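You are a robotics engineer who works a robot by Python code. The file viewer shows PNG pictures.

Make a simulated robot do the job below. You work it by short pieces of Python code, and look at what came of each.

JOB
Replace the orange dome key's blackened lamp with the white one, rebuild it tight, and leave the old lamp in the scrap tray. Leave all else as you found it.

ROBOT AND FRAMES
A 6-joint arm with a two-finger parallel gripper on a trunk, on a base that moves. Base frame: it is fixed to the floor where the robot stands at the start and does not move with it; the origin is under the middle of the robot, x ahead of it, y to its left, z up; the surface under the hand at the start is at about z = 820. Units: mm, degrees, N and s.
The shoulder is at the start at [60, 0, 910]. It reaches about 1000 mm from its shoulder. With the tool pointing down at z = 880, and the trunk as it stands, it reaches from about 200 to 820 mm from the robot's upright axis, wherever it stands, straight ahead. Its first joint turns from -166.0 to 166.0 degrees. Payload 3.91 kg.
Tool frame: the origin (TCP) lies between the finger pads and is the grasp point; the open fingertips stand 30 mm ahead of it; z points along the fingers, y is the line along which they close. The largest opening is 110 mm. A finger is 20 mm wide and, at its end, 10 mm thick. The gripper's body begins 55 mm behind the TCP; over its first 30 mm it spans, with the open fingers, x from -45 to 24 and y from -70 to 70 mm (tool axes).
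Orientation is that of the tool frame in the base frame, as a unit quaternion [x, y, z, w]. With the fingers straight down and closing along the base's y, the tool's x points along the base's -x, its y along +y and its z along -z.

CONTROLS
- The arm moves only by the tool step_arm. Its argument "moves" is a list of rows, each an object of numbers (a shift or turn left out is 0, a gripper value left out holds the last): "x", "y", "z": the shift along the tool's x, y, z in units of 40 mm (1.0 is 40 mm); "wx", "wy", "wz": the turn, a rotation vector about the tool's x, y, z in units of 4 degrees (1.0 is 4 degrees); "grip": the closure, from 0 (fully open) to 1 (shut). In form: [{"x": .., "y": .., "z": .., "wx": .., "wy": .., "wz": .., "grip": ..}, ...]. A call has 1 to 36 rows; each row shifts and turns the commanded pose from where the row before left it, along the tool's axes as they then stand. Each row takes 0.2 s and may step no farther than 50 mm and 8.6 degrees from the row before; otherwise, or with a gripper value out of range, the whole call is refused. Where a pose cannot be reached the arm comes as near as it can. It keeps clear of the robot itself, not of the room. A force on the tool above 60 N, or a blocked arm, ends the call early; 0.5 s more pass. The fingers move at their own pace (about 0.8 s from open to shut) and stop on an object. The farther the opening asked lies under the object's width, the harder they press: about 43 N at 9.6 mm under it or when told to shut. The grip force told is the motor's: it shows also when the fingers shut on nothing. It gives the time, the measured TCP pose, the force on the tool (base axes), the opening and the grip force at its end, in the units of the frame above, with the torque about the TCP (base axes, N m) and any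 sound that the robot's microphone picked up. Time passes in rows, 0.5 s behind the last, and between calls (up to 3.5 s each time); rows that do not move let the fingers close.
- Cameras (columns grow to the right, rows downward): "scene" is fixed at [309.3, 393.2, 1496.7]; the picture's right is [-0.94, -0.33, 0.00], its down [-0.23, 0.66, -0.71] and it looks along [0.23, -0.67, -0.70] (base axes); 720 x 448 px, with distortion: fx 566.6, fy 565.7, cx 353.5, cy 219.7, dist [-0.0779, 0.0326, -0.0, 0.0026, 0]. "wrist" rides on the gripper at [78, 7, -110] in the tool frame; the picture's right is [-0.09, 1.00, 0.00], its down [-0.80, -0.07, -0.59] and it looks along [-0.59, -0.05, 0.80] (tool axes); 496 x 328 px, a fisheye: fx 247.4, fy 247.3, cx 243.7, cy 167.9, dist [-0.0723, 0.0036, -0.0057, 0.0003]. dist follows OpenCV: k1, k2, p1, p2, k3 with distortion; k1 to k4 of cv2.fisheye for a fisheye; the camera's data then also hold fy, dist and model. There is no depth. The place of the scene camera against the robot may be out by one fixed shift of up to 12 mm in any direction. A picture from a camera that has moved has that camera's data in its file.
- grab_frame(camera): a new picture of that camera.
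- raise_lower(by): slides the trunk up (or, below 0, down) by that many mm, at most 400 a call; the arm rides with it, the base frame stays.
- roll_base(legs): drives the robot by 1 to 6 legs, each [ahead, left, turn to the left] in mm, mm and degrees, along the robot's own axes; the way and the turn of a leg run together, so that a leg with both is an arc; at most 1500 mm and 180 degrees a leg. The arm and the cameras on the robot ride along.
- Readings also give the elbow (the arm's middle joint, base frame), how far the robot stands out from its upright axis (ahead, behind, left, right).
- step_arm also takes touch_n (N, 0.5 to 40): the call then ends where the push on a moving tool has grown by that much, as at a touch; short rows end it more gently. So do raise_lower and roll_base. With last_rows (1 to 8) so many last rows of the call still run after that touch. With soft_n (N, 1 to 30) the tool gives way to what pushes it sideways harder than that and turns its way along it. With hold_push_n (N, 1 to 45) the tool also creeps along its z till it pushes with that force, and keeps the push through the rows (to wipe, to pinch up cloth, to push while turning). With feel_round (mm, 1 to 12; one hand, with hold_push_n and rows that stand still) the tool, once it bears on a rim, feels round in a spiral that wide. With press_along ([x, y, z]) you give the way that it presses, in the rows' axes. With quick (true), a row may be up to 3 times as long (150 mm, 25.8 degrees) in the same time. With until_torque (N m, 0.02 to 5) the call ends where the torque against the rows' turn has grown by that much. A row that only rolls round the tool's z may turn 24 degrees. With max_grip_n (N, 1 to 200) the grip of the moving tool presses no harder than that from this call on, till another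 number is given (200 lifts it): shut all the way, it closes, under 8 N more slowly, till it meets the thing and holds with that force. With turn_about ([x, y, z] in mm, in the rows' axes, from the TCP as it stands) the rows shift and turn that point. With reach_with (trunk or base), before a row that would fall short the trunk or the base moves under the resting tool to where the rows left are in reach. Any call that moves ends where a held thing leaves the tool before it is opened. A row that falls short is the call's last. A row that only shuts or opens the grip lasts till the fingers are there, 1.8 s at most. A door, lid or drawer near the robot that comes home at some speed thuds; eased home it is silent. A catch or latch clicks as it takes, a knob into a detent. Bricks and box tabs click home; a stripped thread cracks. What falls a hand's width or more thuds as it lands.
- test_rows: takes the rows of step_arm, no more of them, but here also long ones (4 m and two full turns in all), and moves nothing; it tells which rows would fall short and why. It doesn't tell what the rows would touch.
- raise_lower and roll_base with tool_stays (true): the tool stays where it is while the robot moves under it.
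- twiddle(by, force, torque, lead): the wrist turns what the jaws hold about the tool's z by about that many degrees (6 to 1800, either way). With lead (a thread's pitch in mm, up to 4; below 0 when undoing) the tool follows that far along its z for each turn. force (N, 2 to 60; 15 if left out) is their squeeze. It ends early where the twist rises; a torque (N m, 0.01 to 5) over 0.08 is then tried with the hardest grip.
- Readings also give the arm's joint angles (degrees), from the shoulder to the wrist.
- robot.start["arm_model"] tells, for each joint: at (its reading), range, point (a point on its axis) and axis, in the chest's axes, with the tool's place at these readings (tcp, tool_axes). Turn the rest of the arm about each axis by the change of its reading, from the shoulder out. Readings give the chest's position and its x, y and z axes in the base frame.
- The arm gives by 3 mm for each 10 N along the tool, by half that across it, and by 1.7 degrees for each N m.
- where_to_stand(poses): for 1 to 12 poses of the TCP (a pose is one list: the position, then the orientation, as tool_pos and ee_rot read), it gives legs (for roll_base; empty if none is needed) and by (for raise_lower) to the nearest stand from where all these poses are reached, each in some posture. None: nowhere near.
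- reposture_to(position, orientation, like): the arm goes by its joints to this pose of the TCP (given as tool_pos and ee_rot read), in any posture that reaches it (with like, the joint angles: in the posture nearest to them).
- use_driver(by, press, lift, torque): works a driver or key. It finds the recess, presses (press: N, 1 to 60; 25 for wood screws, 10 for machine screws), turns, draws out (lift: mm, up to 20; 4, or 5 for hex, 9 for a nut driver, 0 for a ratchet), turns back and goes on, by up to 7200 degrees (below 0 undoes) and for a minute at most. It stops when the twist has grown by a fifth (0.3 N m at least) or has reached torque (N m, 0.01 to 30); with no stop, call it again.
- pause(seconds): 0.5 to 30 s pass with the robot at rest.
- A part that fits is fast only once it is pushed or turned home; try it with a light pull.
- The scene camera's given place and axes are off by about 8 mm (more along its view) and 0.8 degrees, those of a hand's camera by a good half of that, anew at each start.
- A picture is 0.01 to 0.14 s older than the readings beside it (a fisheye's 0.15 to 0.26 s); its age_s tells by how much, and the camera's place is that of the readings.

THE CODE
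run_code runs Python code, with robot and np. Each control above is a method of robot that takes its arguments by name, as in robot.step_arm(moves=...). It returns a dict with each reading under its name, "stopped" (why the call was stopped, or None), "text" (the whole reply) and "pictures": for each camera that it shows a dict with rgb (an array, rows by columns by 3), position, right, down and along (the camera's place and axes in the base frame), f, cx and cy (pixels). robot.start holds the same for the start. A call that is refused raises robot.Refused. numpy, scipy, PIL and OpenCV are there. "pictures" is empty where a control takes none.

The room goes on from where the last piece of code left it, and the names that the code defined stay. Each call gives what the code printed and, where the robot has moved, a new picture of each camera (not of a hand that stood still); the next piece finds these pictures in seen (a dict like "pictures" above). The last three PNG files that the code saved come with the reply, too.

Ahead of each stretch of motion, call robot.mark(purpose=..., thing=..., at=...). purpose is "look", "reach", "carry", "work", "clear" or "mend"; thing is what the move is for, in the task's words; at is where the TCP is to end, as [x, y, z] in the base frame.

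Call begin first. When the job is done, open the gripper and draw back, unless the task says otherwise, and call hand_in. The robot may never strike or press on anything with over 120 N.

Request:
begin()

```text
The code runs in /workdir/runs/start0.
t: 0.0
tool_pos: [479.3, -102.1, 1067.9]
ee_rot: [0.0, 1.0, 0.0, 0.0]
wrist_force: [-0.7, -0.1, 0.8]
moment: [0.04, 0.02, 0.02]
width: 110.1
gripper_force: 0.0
joint angles: [5.0, 15.7, 0.0, 76.6, 0.0, 87.7, -5.0]
elbow: [129.1, -6.7, 1338.6]
trunk travel left (down, up): [-325.0, 215.0]
robot x, y, heading: [0.6, -1.2, 0.0]
stands out: [524.0, 280.0, 280.0, 280.0]
chest position: [0.9, -0.7, 910.2]
chest axes: [[1.0, 0.0, -0.0006], [0.0, 1.0, 0.0002], [0.0006, -0.0002, 1.0]]
at 0 s; pictures: scene, wrist
```

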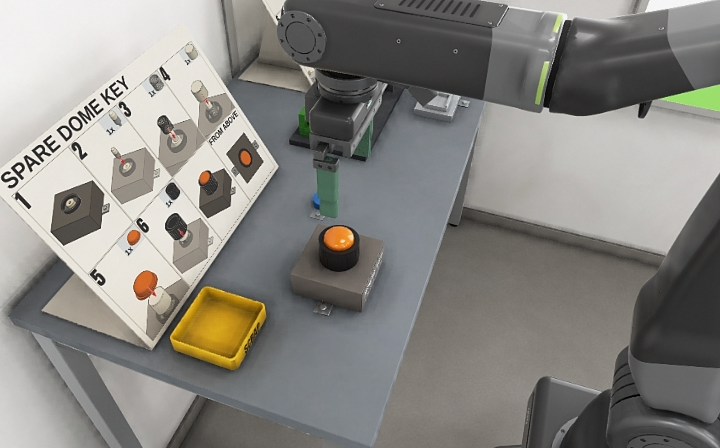

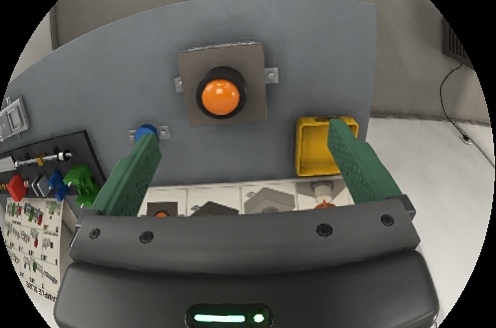

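```python
import numpy as np, cv2
from PIL import Image
print(robot.start.keys())
for k,v in robot.start.items():
    if k not in('pictures','text'): print(k,v)
P=robot.start['pictures']
for k in P:
    print(k,{a:b for a,b in P[k].items() if a!='rgb'})
def crop(img,box,s,name):
    im=Image.fromarray(img).crop(box); im=im.resize((im.width*s,im.height*s),Image.LANCZOS); im.save(name)
sc=P['scene']['rgb']
crop(sc,(0,20,290,360),4,'board.png')
crop(sc,(260,60,500,340),4,'key.png')
crop(P['wrist']['rgb'],(0,0,496,260),3,'wr.png')
```

```text
dict_keys(['stopped', 'text', 't', 'tool_pos', 'ee_rot', 'wrist_force', 'moment', 'width', 'gripper_force', 'joint angles', 'elbow', 'trunk travel left (down, up)', 'robot x, y, heading', 'stands out', 'chest position', 'chest axes', 'pictures', 'arm_model'])
stopped None
t 0.0
tool_pos [479.3, -102.1, 1067.9]
ee_rot [0.0, 1.0, 0.0, 0.0]
wrist_force [-0.7, -0.1, 0.8]
moment [0.04, 0.02, 0.02]
width 110.1
gripper_force 0.0
joint angles [5.0, 15.7, 0.0, 76.6, 0.0, 87.7, -5.0]
elbow [129.1, -6.7, 1338.6]
trunk travel left (down, up) [-325.0, 215.0]
robot x, y, heading [0.6, -1.2, 0.0]
stands out [524.0, 280.0, 280.0, 280.0]
chest position [0.9, -0.7, 910.2]
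chest axes [[1.0, 0.0, -0.0006], [0.0, 1.0, 0.0002], [0.0006, -0.0002, 1.0]]
arm_model {'at': [5.01, 15.68, 0.0, 76.61, 0.0, 87.7, -5.02], 'range': [[-164.0, 164.0], [-84.0, 118.0], [0.0, 0.0], [2.0, 152.0], [-164.0, 164.0], [-115.0, 115.0], [-172.0, 172.0]], 'point': [[59.5, 0.1, -179.8], [59.4, 0.2, 0.2], [94.1, -2.9, 124.4], [127.0, -5.7, 427.7], [239.7, -15.6, 373.2], [477.7, -101.8, 363.6], [477.7, -101.8, 293.6]], 'axis': [[0.0006, -0.0002, -1.0], [0.0873, 0.9962, -0.0001], [0.0, 0.0, 0.0], [0.0873, 0.9962, -0.0001], [0.9954, -0.0873, -0.0394], [0.0873, 0.9962, -0.0001], [0.0007, -0.0001, -1.0]], 'slides': [False, False, False, False, False, False, False], 'tcp': [477.8, -101.8, 158.6], 'tool_axes': [[-1.0, -0.0002, -0.0007], [-0.0002, 1.0, -0.0001], [0.0007, -0.0001, -1.0]]}
scene {'position': array([ 309.3,  393.2, 1496.7]), 'right': array([-0.945, -0.327,  0.   ]), 'down': array([-0.2289,  0.6616, -0.7141]), 'along': array([ 0.2335, -0.6748, -0.7001]), 'f': 566.6, 'cx': 353.5, 'cy': 219.7, 'fy': 565.7, 'dist': array([-0.0779,  0.0326, -0.    ,  0.0026,  0.    ]), 'model': 'radial', 'age_s': 0.045}
wrist {'position': array([ 400.8,  -95.3, 1178.1]), 'right': array([8.750e-02, 9.961e-01, 5.000e-04]), 'down': array([ 0.8006, -0.0707,  0.5949]), 'along': array([ 0.5927, -0.0516, -0.8038]), 'f': 247.4, 'cx': 243.7, 'cy': 167.9, 'fy': 247.3, 'dist': array([-0.0723,  0.0036, -0.0057,  0.0003]), 'model': 'fisheye', 'age_s': 0.17}
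at 0 s; pictures: board.png, key.png, wr.png
```

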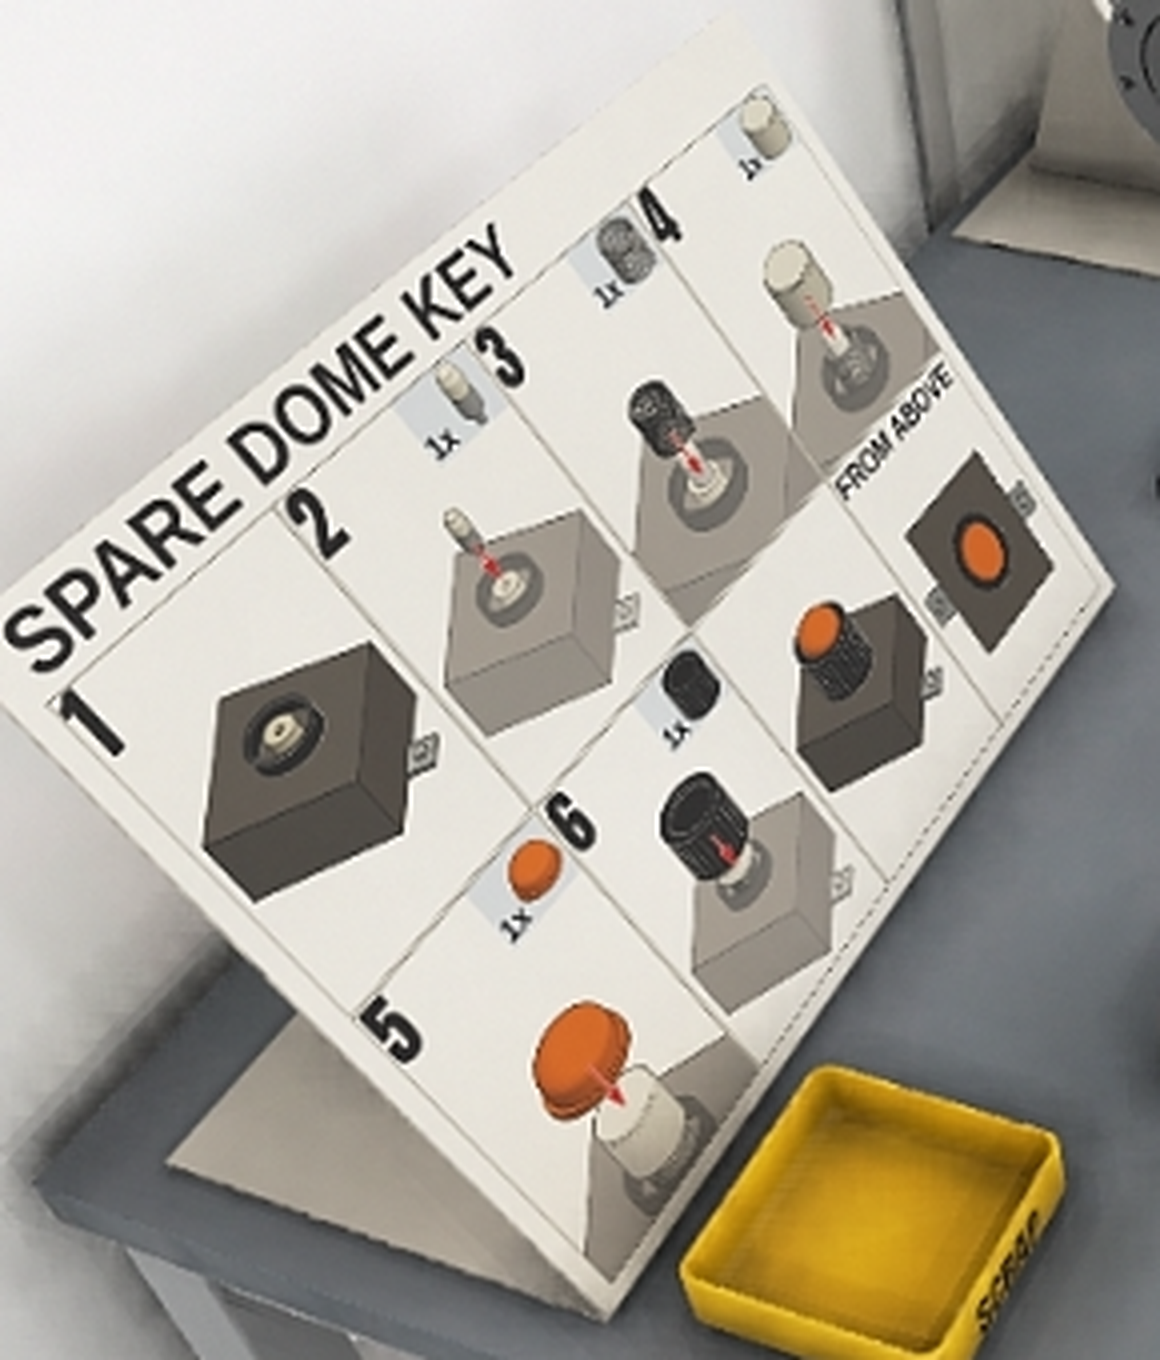

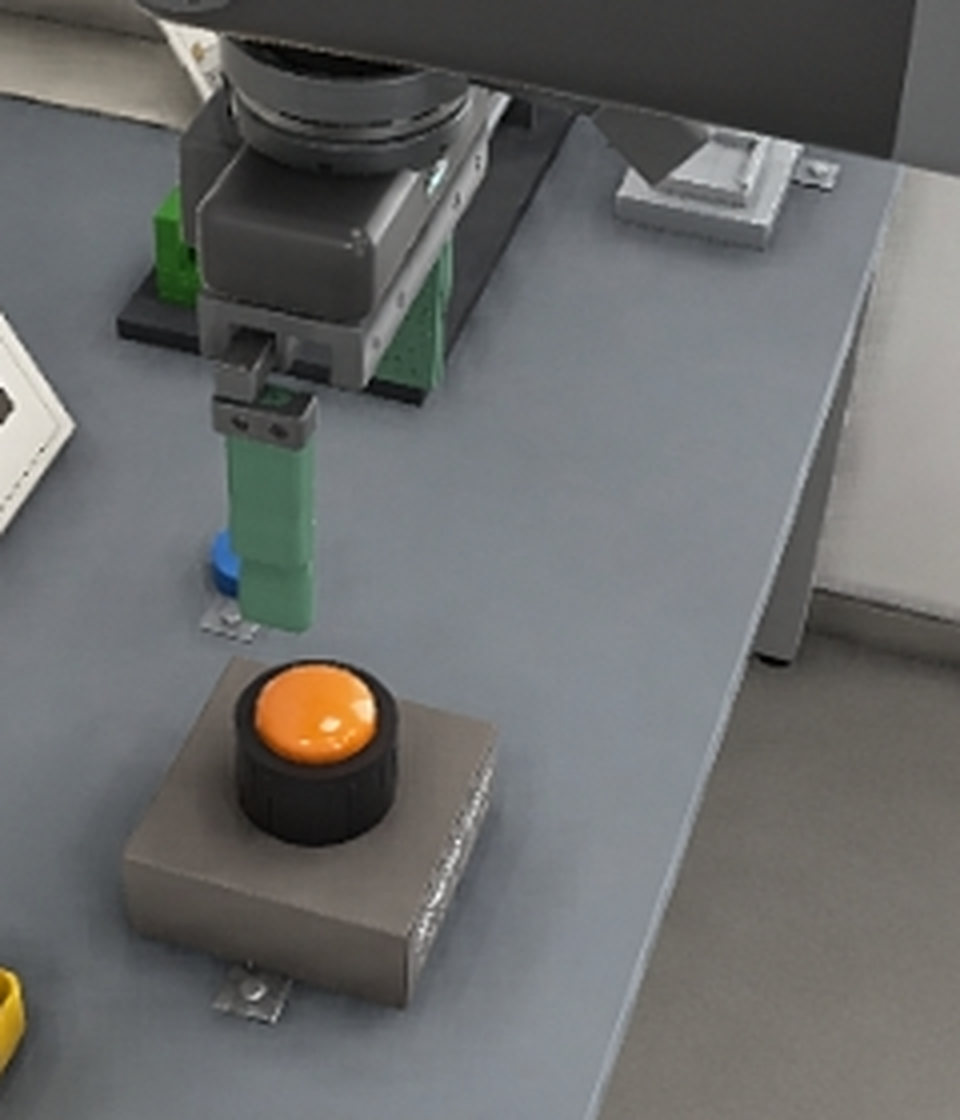

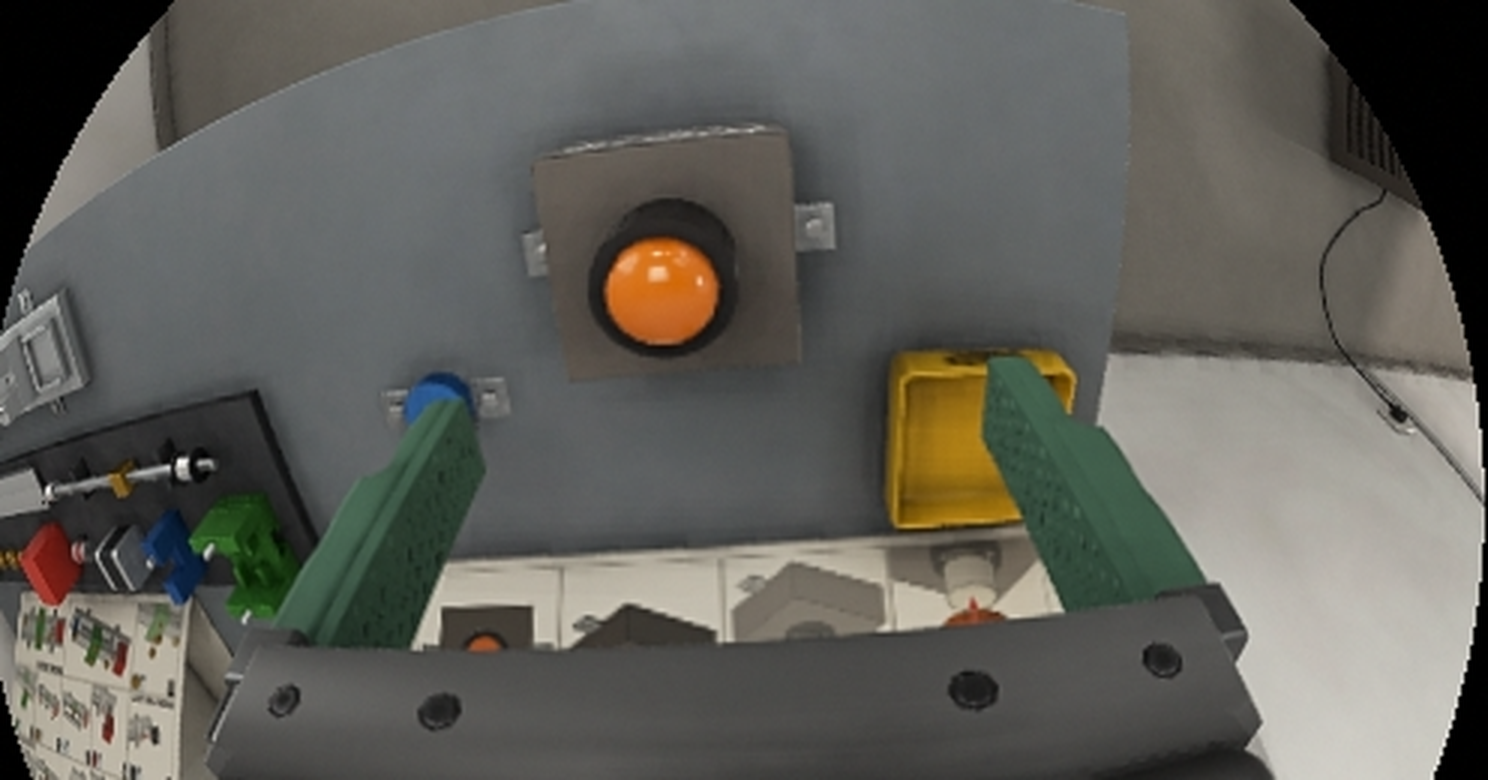

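```python
from scipy.spatial.transform import Rotation as Rot
def ray(cam,u,v):
    K=np.array([[cam['f'],0,cam['cx']],[0,cam.get('fy',cam['f']),cam['cy']],[0,0,1.]])
    p=np.array([[[u,v]]],float)
    if cam['model']=='fisheye':
        q=cv2.fisheye.undistortPoints(p,K,np.array(cam['dist'],float))[0,0]
    else:
        q=cv2.undistortPoints(p,K,np.array(cam['dist'],float))[0,0]
    d=q[0]*np.array(cam['right'])+q[1]*np.array(cam['down'])+np.array(cam['along'])
    return d/np.linalg.norm(d)
def onz(cam,u,v,z):
    d=ray(cam,u,v);o=np.array(cam['position']);return o+d*(z-o[2])/d[2]
def proj(cam,X):
    X=np.atleast_2d(np.array(X,float))-np.array(cam['position'])
    c=np.stack([X@cam['right'],X@cam['down'],X@cam['along']],1)
    k=cam['dist']
    if cam['model']=='fisheye':
        r=np.hypot(c[:,0],c[:,1]);th=np.arctan2(r,c[:,2])
        td=th*(1+k[0]*th**2+k[1]*th**4+k[2]*th**6+k[3]*th**8)
        x=td*c[:,0]/np.maximum(r,1e-9);y=td*c[:,1]/np.maximum(r,1e-9)
    else:
        a=c[:,0]/c[:,2];b=c[:,1]/c[:,2];r2=a*a+b*b;s=1+k[0]*r2+k[1]*r2**2+k[4]*r2**3
        x=a*s+2*k[2]*a*b+k[3]*(r2+2*a*a);y=b*s+k[2]*(r2+2*b*b)+2*k[3]*a*b
    return np.stack([cam['f']*x+cam['cx'],cam['fy']*y+cam['cy']],1)
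def tri(*obs):
    A=np.zeros((3,3));b=np.zeros(3);R=[]
    for cam,u,v in obs:
        d=ray(cam,u,v);M=np.eye(3)-np.outer(d,d);A+=M;b+=M@cam['position'];R.append((M,cam['position']))
    X=np.linalg.solve(A,b);return X,[round(float(np.linalg.norm(M@(X-o))),1) for M,o in R]
def avg(camname,n=8):
    fr=[robot.grab_frame(camera=camname)['pictures'][camname] for i in range(n)]
    c=dict(fr[-1]);c['rgb']=np.mean([f['rgb'].astype(float) for f in fr],0).round().astype(np.uint8);return c
S0=avg('scene');W0=avg('wrist')
print(np.abs(S0['rgb'].astype(int)-sc).mean())
src=np.float32([[12,195],[191,41],[277,166],[153,340]])
Wd,H=1600,900
M=cv2.getPerspectiveTransform(src,np.float32([[20,100],[Wd-20,100],[Wd-20,H-20],[20,H-20]]))
Image.fromarray(cv2.warpPerspective(S0['rgb'],M,(Wd,H),flags=cv2.INTER_CUBIC)).save('board.png')
crop(S0['rgb'],(280,180,400,330),8,'key.png')
crop(W0['rgb'],(110,25,300,170),7,'wr.png')
```

```text
0.6075603505291005
at 0 s; pictures: board.png, key.png, wr.png
```

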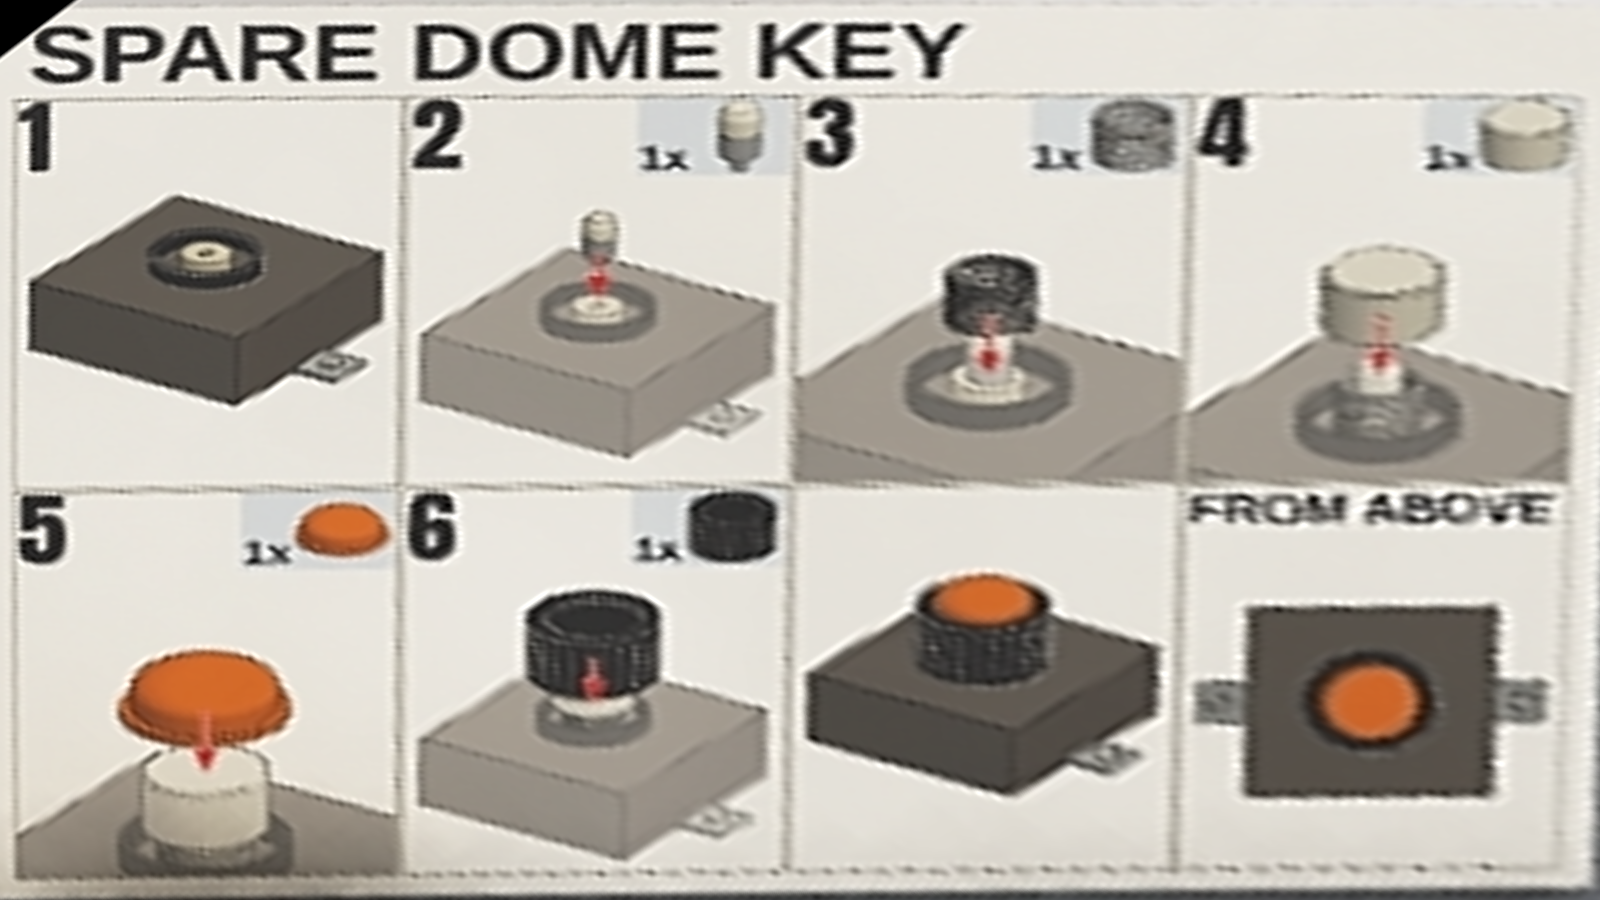

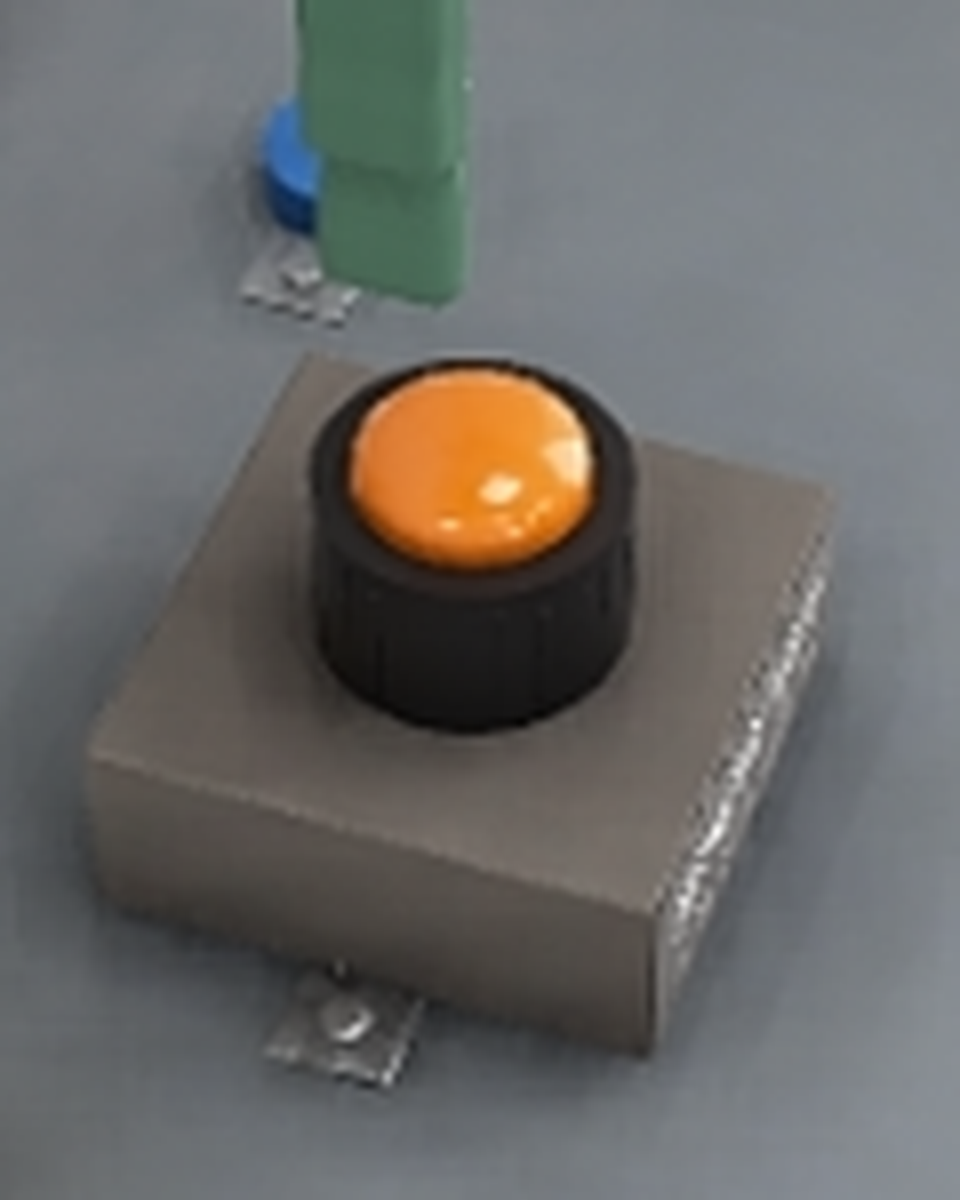

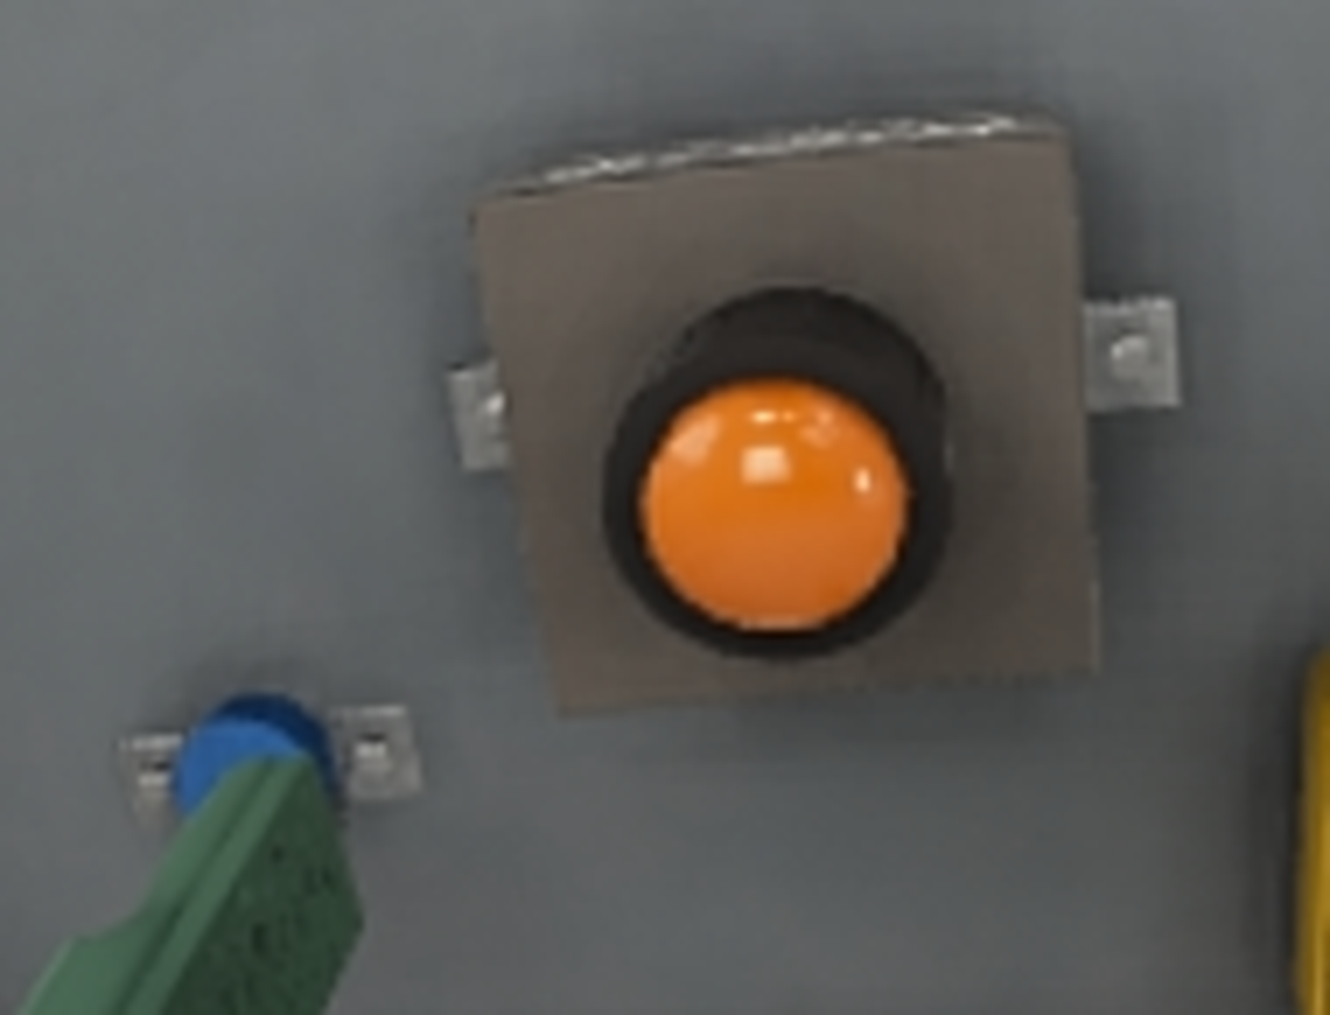

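```python
s=lambda x,y:(S0,280+(x+.5)/8-.5,180+(y+.5)/8-.5)
w=lambda x,y:(W0,110+(x+.5)/7-.5,25+(y+.5)/7-.5)
pts={'near -y':(s(838,490),w(472,208)),'near +y':(s(657,915),w(1068,135)),'far +y':(s(88,750),w(1100,672)),'far -y':(s(310,350),w(560,716)),
'screw+y':(s(347,1018),w(1130,352)),'dome':(s(472,465),w(775,505)),'screw holder':(s(300,275),w(373,753))}
for k,v in pts.items():
    X,e=tri(*v);print(k,X.round(1),e)
for nm,(x,y) in dict(a=(657,1055),b=(97,900)).items(): print(onz(*s(x,y),820))
print('screw',onz(*s(347,1018),823),onz(*w(1130,352),823))
print('screw',onz(*s(300,275),823),onz(*w(373,753),823),onz(*w(157,775),823))
# rectify the front face
def ortho(cam,o,ex,ey,wmm,hmm,res,name=None):
    a,b=np.meshgrid(np.arange(0,wmm,1/res),np.arange(0,hmm,1/res))
    X=np.array(o,float)+a[...,None]*np.array(ex,float)+b[...,None]*np.array(ey,float)
    p=proj(cam,X.reshape(-1,3)).reshape(a.shape+(2,)).astype(np.float32)
    im=cv2.remap(cam['rgb'],p[...,0],p[...,1],cv2.INTER_CUBIC)
    if name: Image.fromarray(im).save(name)
    return im
src=np.float32([s(657,915)[1:],s(838,490)[1:],s(822,640)[1:],s(652,1055)[1:]])
M=cv2.getPerspectiveTransform(src,np.float32([[20,50],[1000,50],[1000,380],[20,380]]))
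Image.fromarray(cv2.warpPerspective(S0['rgb'],M,(1020,430),flags=cv2.INTER_CUBIC)).save('front.png')
ortho(S0,(750,300,820),(0,-1,0),(-1,0,0),800,500,1.6,'top.png');
```

```text
near -y [ 450.  -182.1  871.6] [8.6, 8.6]
near +y [450.1 -74.7 870.1] [8.8, 8.8]
far +y [561.  -76.5 865.6] [8.2, 8.2]
far -y [ 563.1 -190.1  860. ] [8.3, 8.3]
screw+y [504.9 -63.1 828.7] [9.5, 9.5]
dome [ 505.4 -131.3  906.2] [8.6, 8.6]
screw holder [ 593.2 -256.9  809.1] [9.8, 9.8]
[460.77806322 -81.08521432 820.        ]
[572.20903291 -80.44818547 820.        ]
screw [516.59039182 -68.20697866 823.        ] [496.59498424 -63.22130058 823.        ]
screw [ 597.76881883 -249.06832065  823.        ] [ 575.54466466 -247.85764115  823.        ] [ 573.38812618 -309.40801194  823.        ]
at 0 s; pictures: front.png, top.png
```

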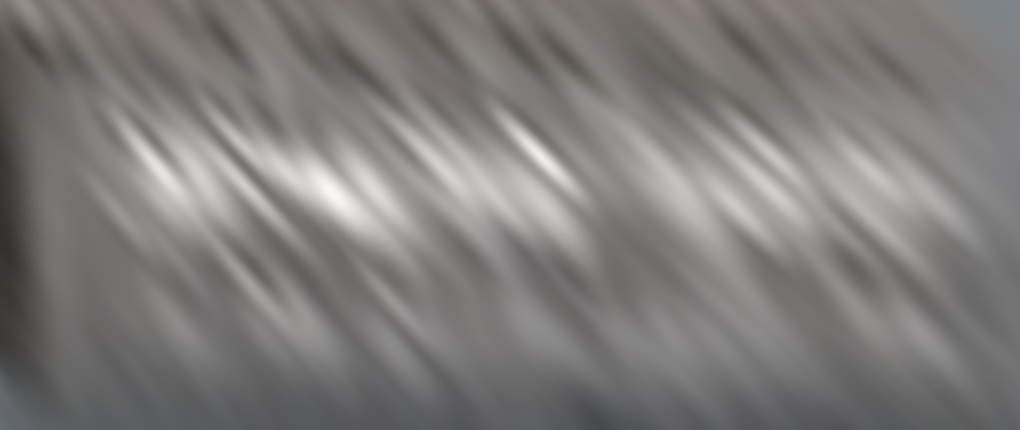

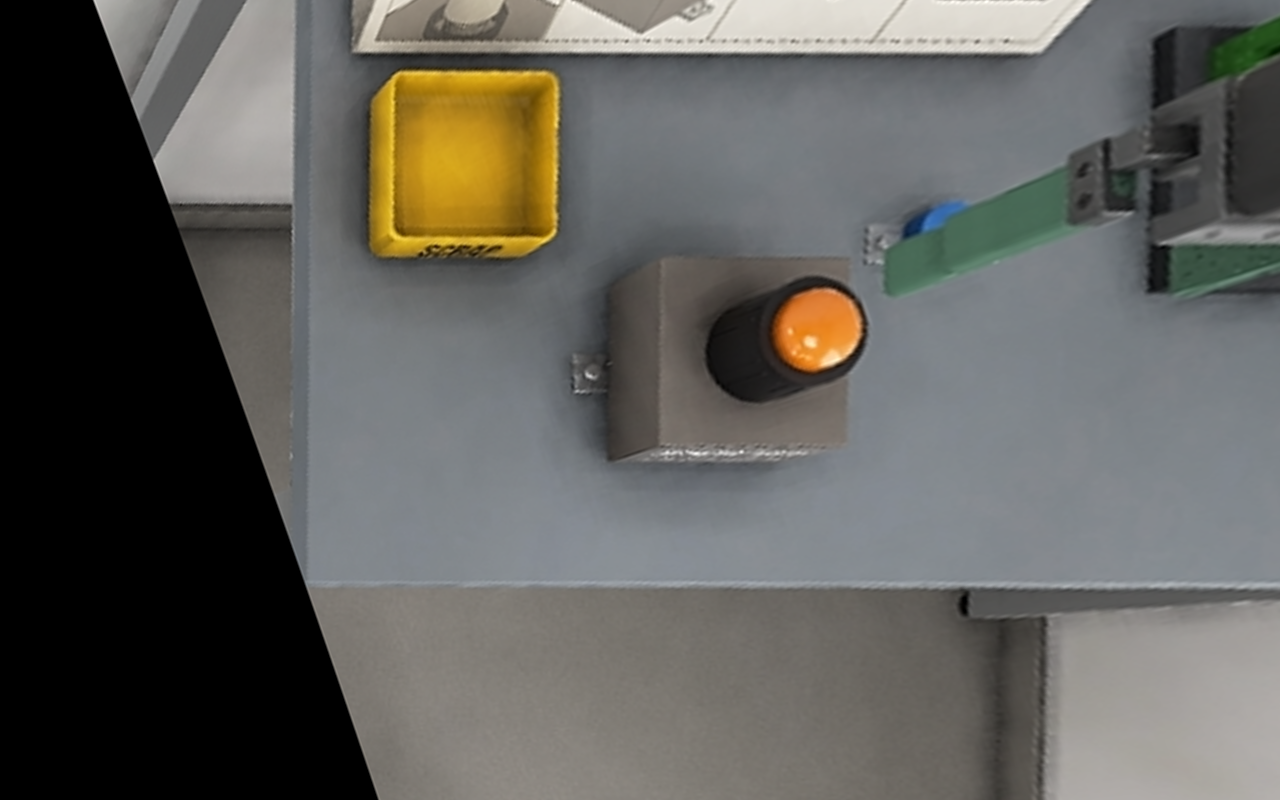

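```python
from PIL import ImageDraw
def show(cam,box,sc_,name,pts=None,lines=None,gain=1,gamma=1):
    a=cam['rgb']
    if gain!=1 or gamma!=1: a=(np.clip((a/255.)**gamma*gain,0,1)*255).astype(np.uint8)
    im=Image.fromarray(a).crop(box); im=im.resize((im.width*sc_,im.height*sc_),Image.BICUBIC); d=ImageDraw.Draw(im)
    f=lambda p:((p[0]-box[0]+.5)*sc_-.5,(p[1]-box[1]+.5)*sc_-.5)
    if pts is not None:
        for p in proj(cam,pts):
            x,y=f(p); d.ellipse((x-2,y-2,x+2,y+2),fill=(255,0,0))
    for L in lines or []:
        d.line([f(p) for p in proj(cam,L)],fill=(0,255,255),width=1)
    if name: im.save(name)
    return im
def fingertips(pos,q,wd):
    R=Rot.from_quat(q).as_matrix();L=[]
    for sg in(1,-1):
        L.append(np.array([[10,sg*wd/2,30],[-10,sg*wd/2,30],[-10,sg*(wd/2+10),30],[10,sg*(wd/2+10),30],[10,sg*wd/2,30],[10,sg*wd/2,-30]])@R.T+pos)
    return L
st=robot.start
L=fingertips(np.array(st['tool_pos']),st['ee_rot'],110.1)
a=show(W0,(110,105,190,185),9,None,lines=L);b=show(W0,(305,105,385,185),9,None,lines=L)
im=Image.new('RGB',(1440,720));im.paste(a,(0,0));im.paste(b,(720,0));im.save('wr.png')
show(S0,(295,110,395,230),9,'key.png',lines=L)
A=np.array([447,-74,866.]);
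ortho(W0,(440,-70,870),(0,-1,0),(0,0,-1),120,55,8,'front.png');
```

```text
at 0 s; pictures: wr.png, key.png, front.png
```

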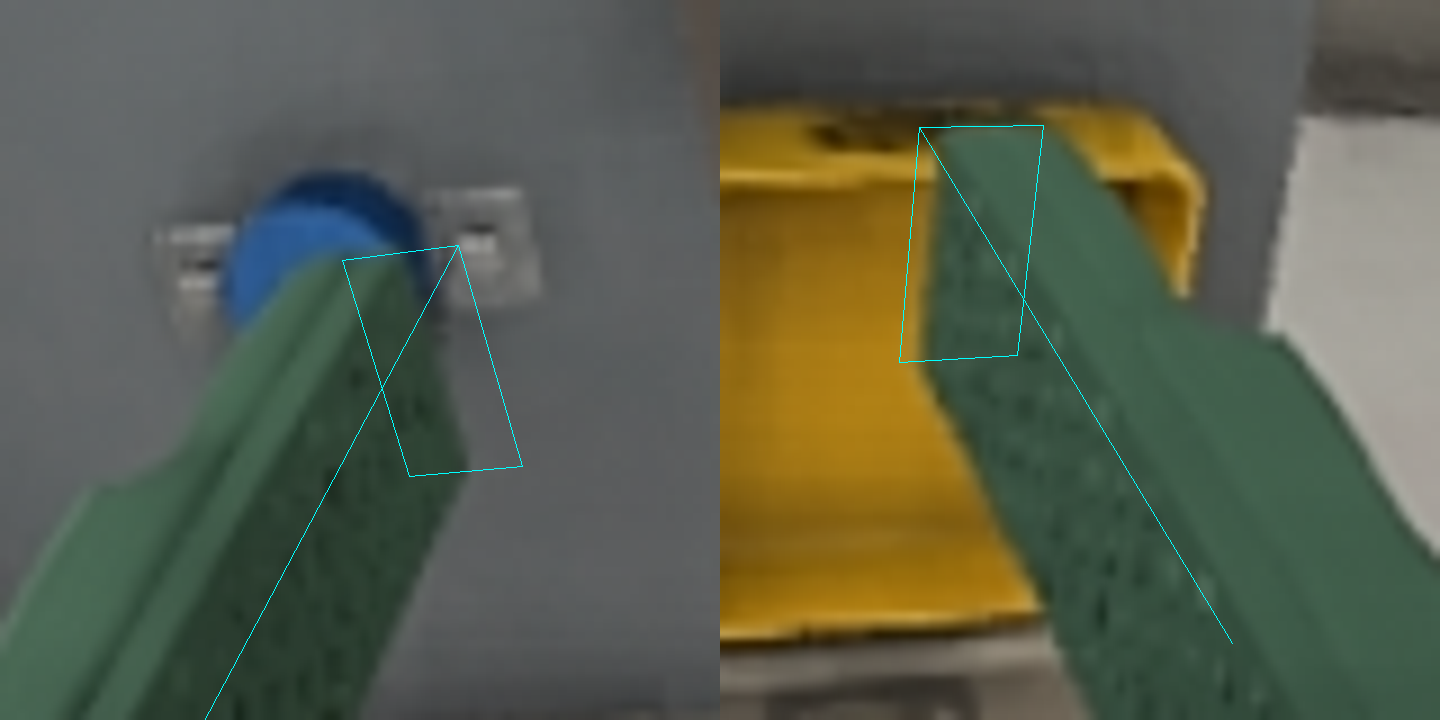

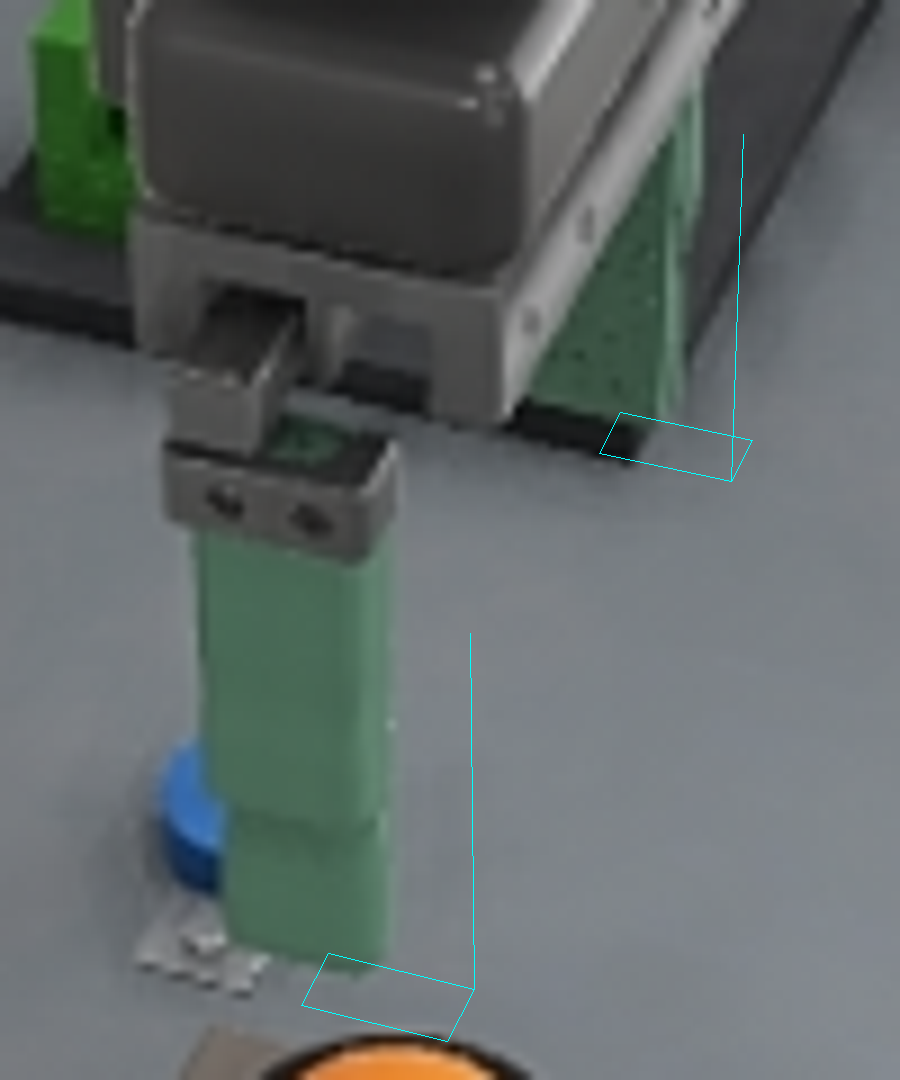

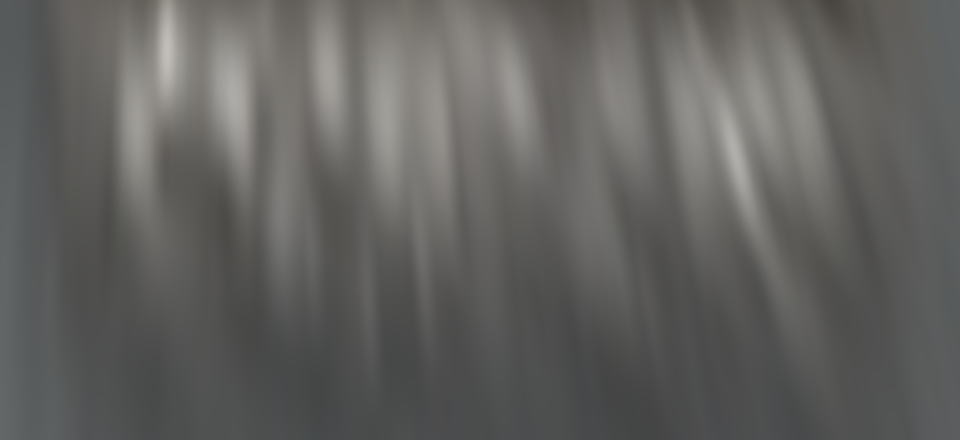

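```python
from scipy.spatial.transform import Slerp
R0=Rot.from_quat([0,1,0,0])
def Ryaw(yaw): return Rot.from_euler('z',yaw,degrees=True)*R0
last=robot.start
LOG=[]
def rep(r,full=False):
    global last
    last=r; LOG.append({k:v for k,v in r.items() if k!='pictures'})
    if full: print(r['text']);return r
    e=(Rot.from_quat(r['ee_rot'])*R0.inv()).as_euler('xyz',degrees=True).round(2)
    print('t',r['t'],'pos',r['tool_pos'],'rpy',e,'F',r['wrist_force'],'M',r['moment'],'w',r['width'],'gf',r['gripper_force'],'j7',r['joint angles'][-1],'stop',r['stopped'])
    std={'stopped','text','t','tool_pos','ee_rot','wrist_force','moment','width','gripper_force','joint angles','elbow','trunk travel left (down, up)','robot x, y, heading','stands out','chest position','chest axes','pictures'}
    ex={k:v for k,v in r.items() if k not in std}
    if ex: print('  ',ex)
    return r
def G(wd): return float(np.clip(1-wd/110.,0,1))
def rows_from(p0,r0,poses,grips=None):
    rows=[];p=np.array(p0,float);r=r0
    for i,(q,rr) in enumerate(poses):
        d=r.inv().apply(np.array(q)-p)/40; wv=np.degrees((r.inv()*rr).as_rotvec())/4
        row=dict(x=float(d[0]),y=float(d[1]),z=float(d[2]),wx=float(wv[0]),wy=float(wv[1]),wz=float(wv[2]))
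        if grips is not None and grips[i] is not None: row['grip']=float(grips[i])
        rows.append(row);p=np.array(q,float);r=rr
    return rows
def path(way,yaw=None,w_=None,step=32,rad=25,wspan=(0,1),yspan=(0,1),p0=None,r0=None,nmin=3):
    p0=np.array(last['tool_pos'] if p0 is None else p0,float); r0=Rot.from_quat(last['ee_rot']) if r0 is None else r0
    W=[p0]+[np.array(x,float) for x in way]; pts=[W[0]]
    for i in range(1,len(W)-1):
        a,b,c=W[i-1],W[i],W[i+1]; la=np.linalg.norm(b-a);lc=np.linalg.norm(c-b)
        ra=min(rad,la*.5);rc=min(rad,lc*.5); A=b+(a-b)/la*ra;C=b+(c-b)/lc*rc
        for t in np.linspace(0,1,12): pts.append((1-t)**2*A+2*t*(1-t)*b+t*t*C)
    pts.append(W[-1]);pts=np.array(pts);S=np.r_[0,np.cumsum(np.linalg.norm(np.diff(pts,axis=0),axis=1))]
    r1=r0 if yaw is None else (yaw if isinstance(yaw,Rot) else Ryaw(yaw))
    ang=np.degrees((r0.inv()*r1).magnitude())
    n=int(max(nmin,np.ceil(S[-1]*1.35/step),np.ceil(ang*1.35/8/(yspan[1]-yspan[0]))))
    t=np.linspace(0,1,n+1)[1:]; a=.25
    u=np.where(t<a,t*t/(2*a*(1-a)),np.where(t>1-a,1-(1-t)**2/(2*a*(1-a)),(t-a/2)/(1-a)))
    sl=Slerp([0,1],Rot.concatenate([r0,r1])); cl=lambda x,sp:float(np.clip((x-sp[0])/(sp[1]-sp[0]),0,1))
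    poses=[(np.array([np.interp(x*S[-1],S,pts[:,k]) for k in range(3)]),sl(cl(x,yspan))) for x in u]
    gr=None
    if w_ is not None: gr=[G(w_) if x>=wspan[0] else None for x in u]
    return rows_from(p0,r0,poses,gr)
def go(way,yaw=None,w_=None,tail=0,kw={},**k):
    rows=path(way,yaw,w_,**k)+[{'x':0.}]*tail
    return rep(robot.step_arm(moves=rows,**kw))
def snap(n=5):
    c=avg('wrist',n);c['tp']=np.array(last['tool_pos']);c['q']=np.array(last['ee_rot']);c['w']=last['width'];return c
def snaps(n=5):
    c=avg('scene',n);c['tp']=np.array(last['tool_pos']);c['q']=np.array(last['ee_rot']);c['w']=last['width'];return c
for c in(W0,S0): c['tp']=np.array(st['tool_pos']);c['q']=np.array(st['ee_rot']);c['w']=110.1
robot.mark(purpose='reach',thing="the dome key's black ring",at=[500,-130,903])
go([(492,-120,1000)],0,84)
W1=snap();S1=snaps()
show(W1,(60,20,400,220),4,'wr.png');show(S1,(270,130,410,330),6,'key.png');
```

```text
t 1.9 pos [491.1, -119.4, 998.7] rpy [0.   0.11 0.  ] F [-0.1, 0.3, 0.3] M [0.03, -0.01, -0.02] w 83.9 gf 0.1 j7 -7.2 stop None
   {"joints allow a turn about the tool's z of": [180.0, -160.0]}
at 2 s; pictures: scene, wrist, wr.png, key.png
```

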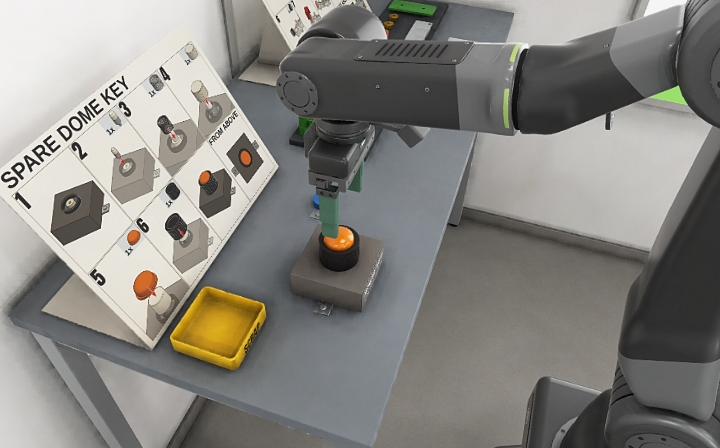

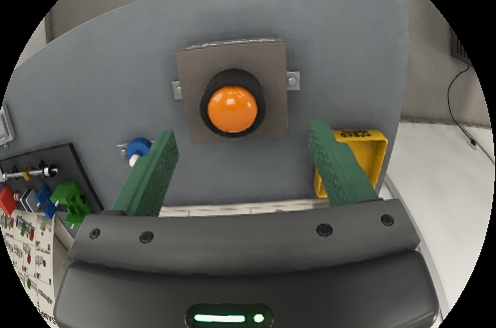

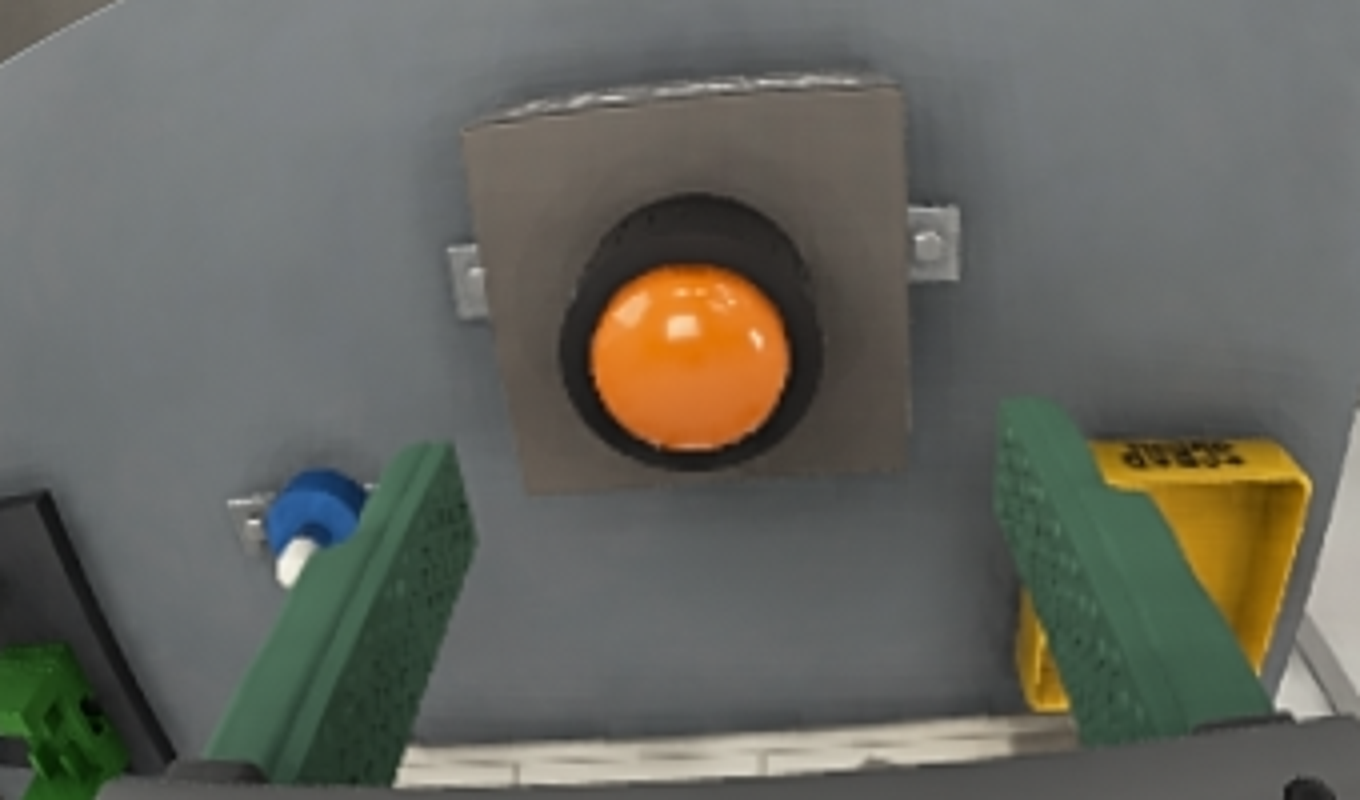

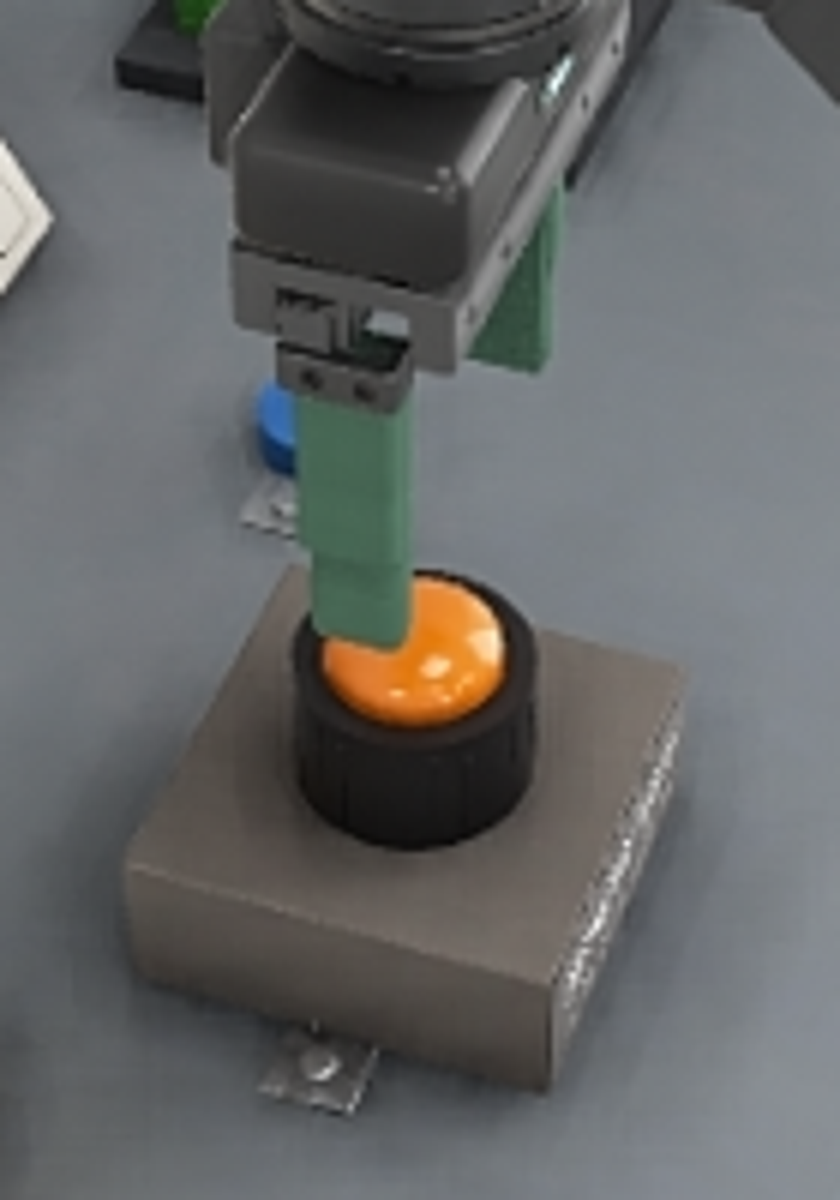

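```python
from scipy.optimize import least_squares
def corr(cam,p):
    c=dict(cam);B=np.stack([cam['right'],cam['down'],cam['along']],1)
    U,_,Vt=np.linalg.svd(B);B=U@Vt
    c['position']=np.array(cam['position'])+B@p[:3]
    B2=B@Rot.from_rotvec(np.radians(p[3:6])).as_matrix()
    c['right'],c['down'],c['along']=B2[:,0],B2[:,1],B2[:,2];return c
def px(box,s_,x,y): return np.array([box[0]+(x+.5)/s_-.5,box[1]+(y+.5)/s_-.5])
a=show(W1,(145,110,205,185),10,None);b=show(W1,(295,110,355,185),10,None)
im=Image.new('RGB',(1200,750));im.paste(a,(0,0));im.paste(b,(600,0));im.save('wr.png')
show(W1,(160,28,310,155),9,'wr2.png',gamma=.6);
```

```text
at 2 s; pictures: wr.png, wr2.png
```

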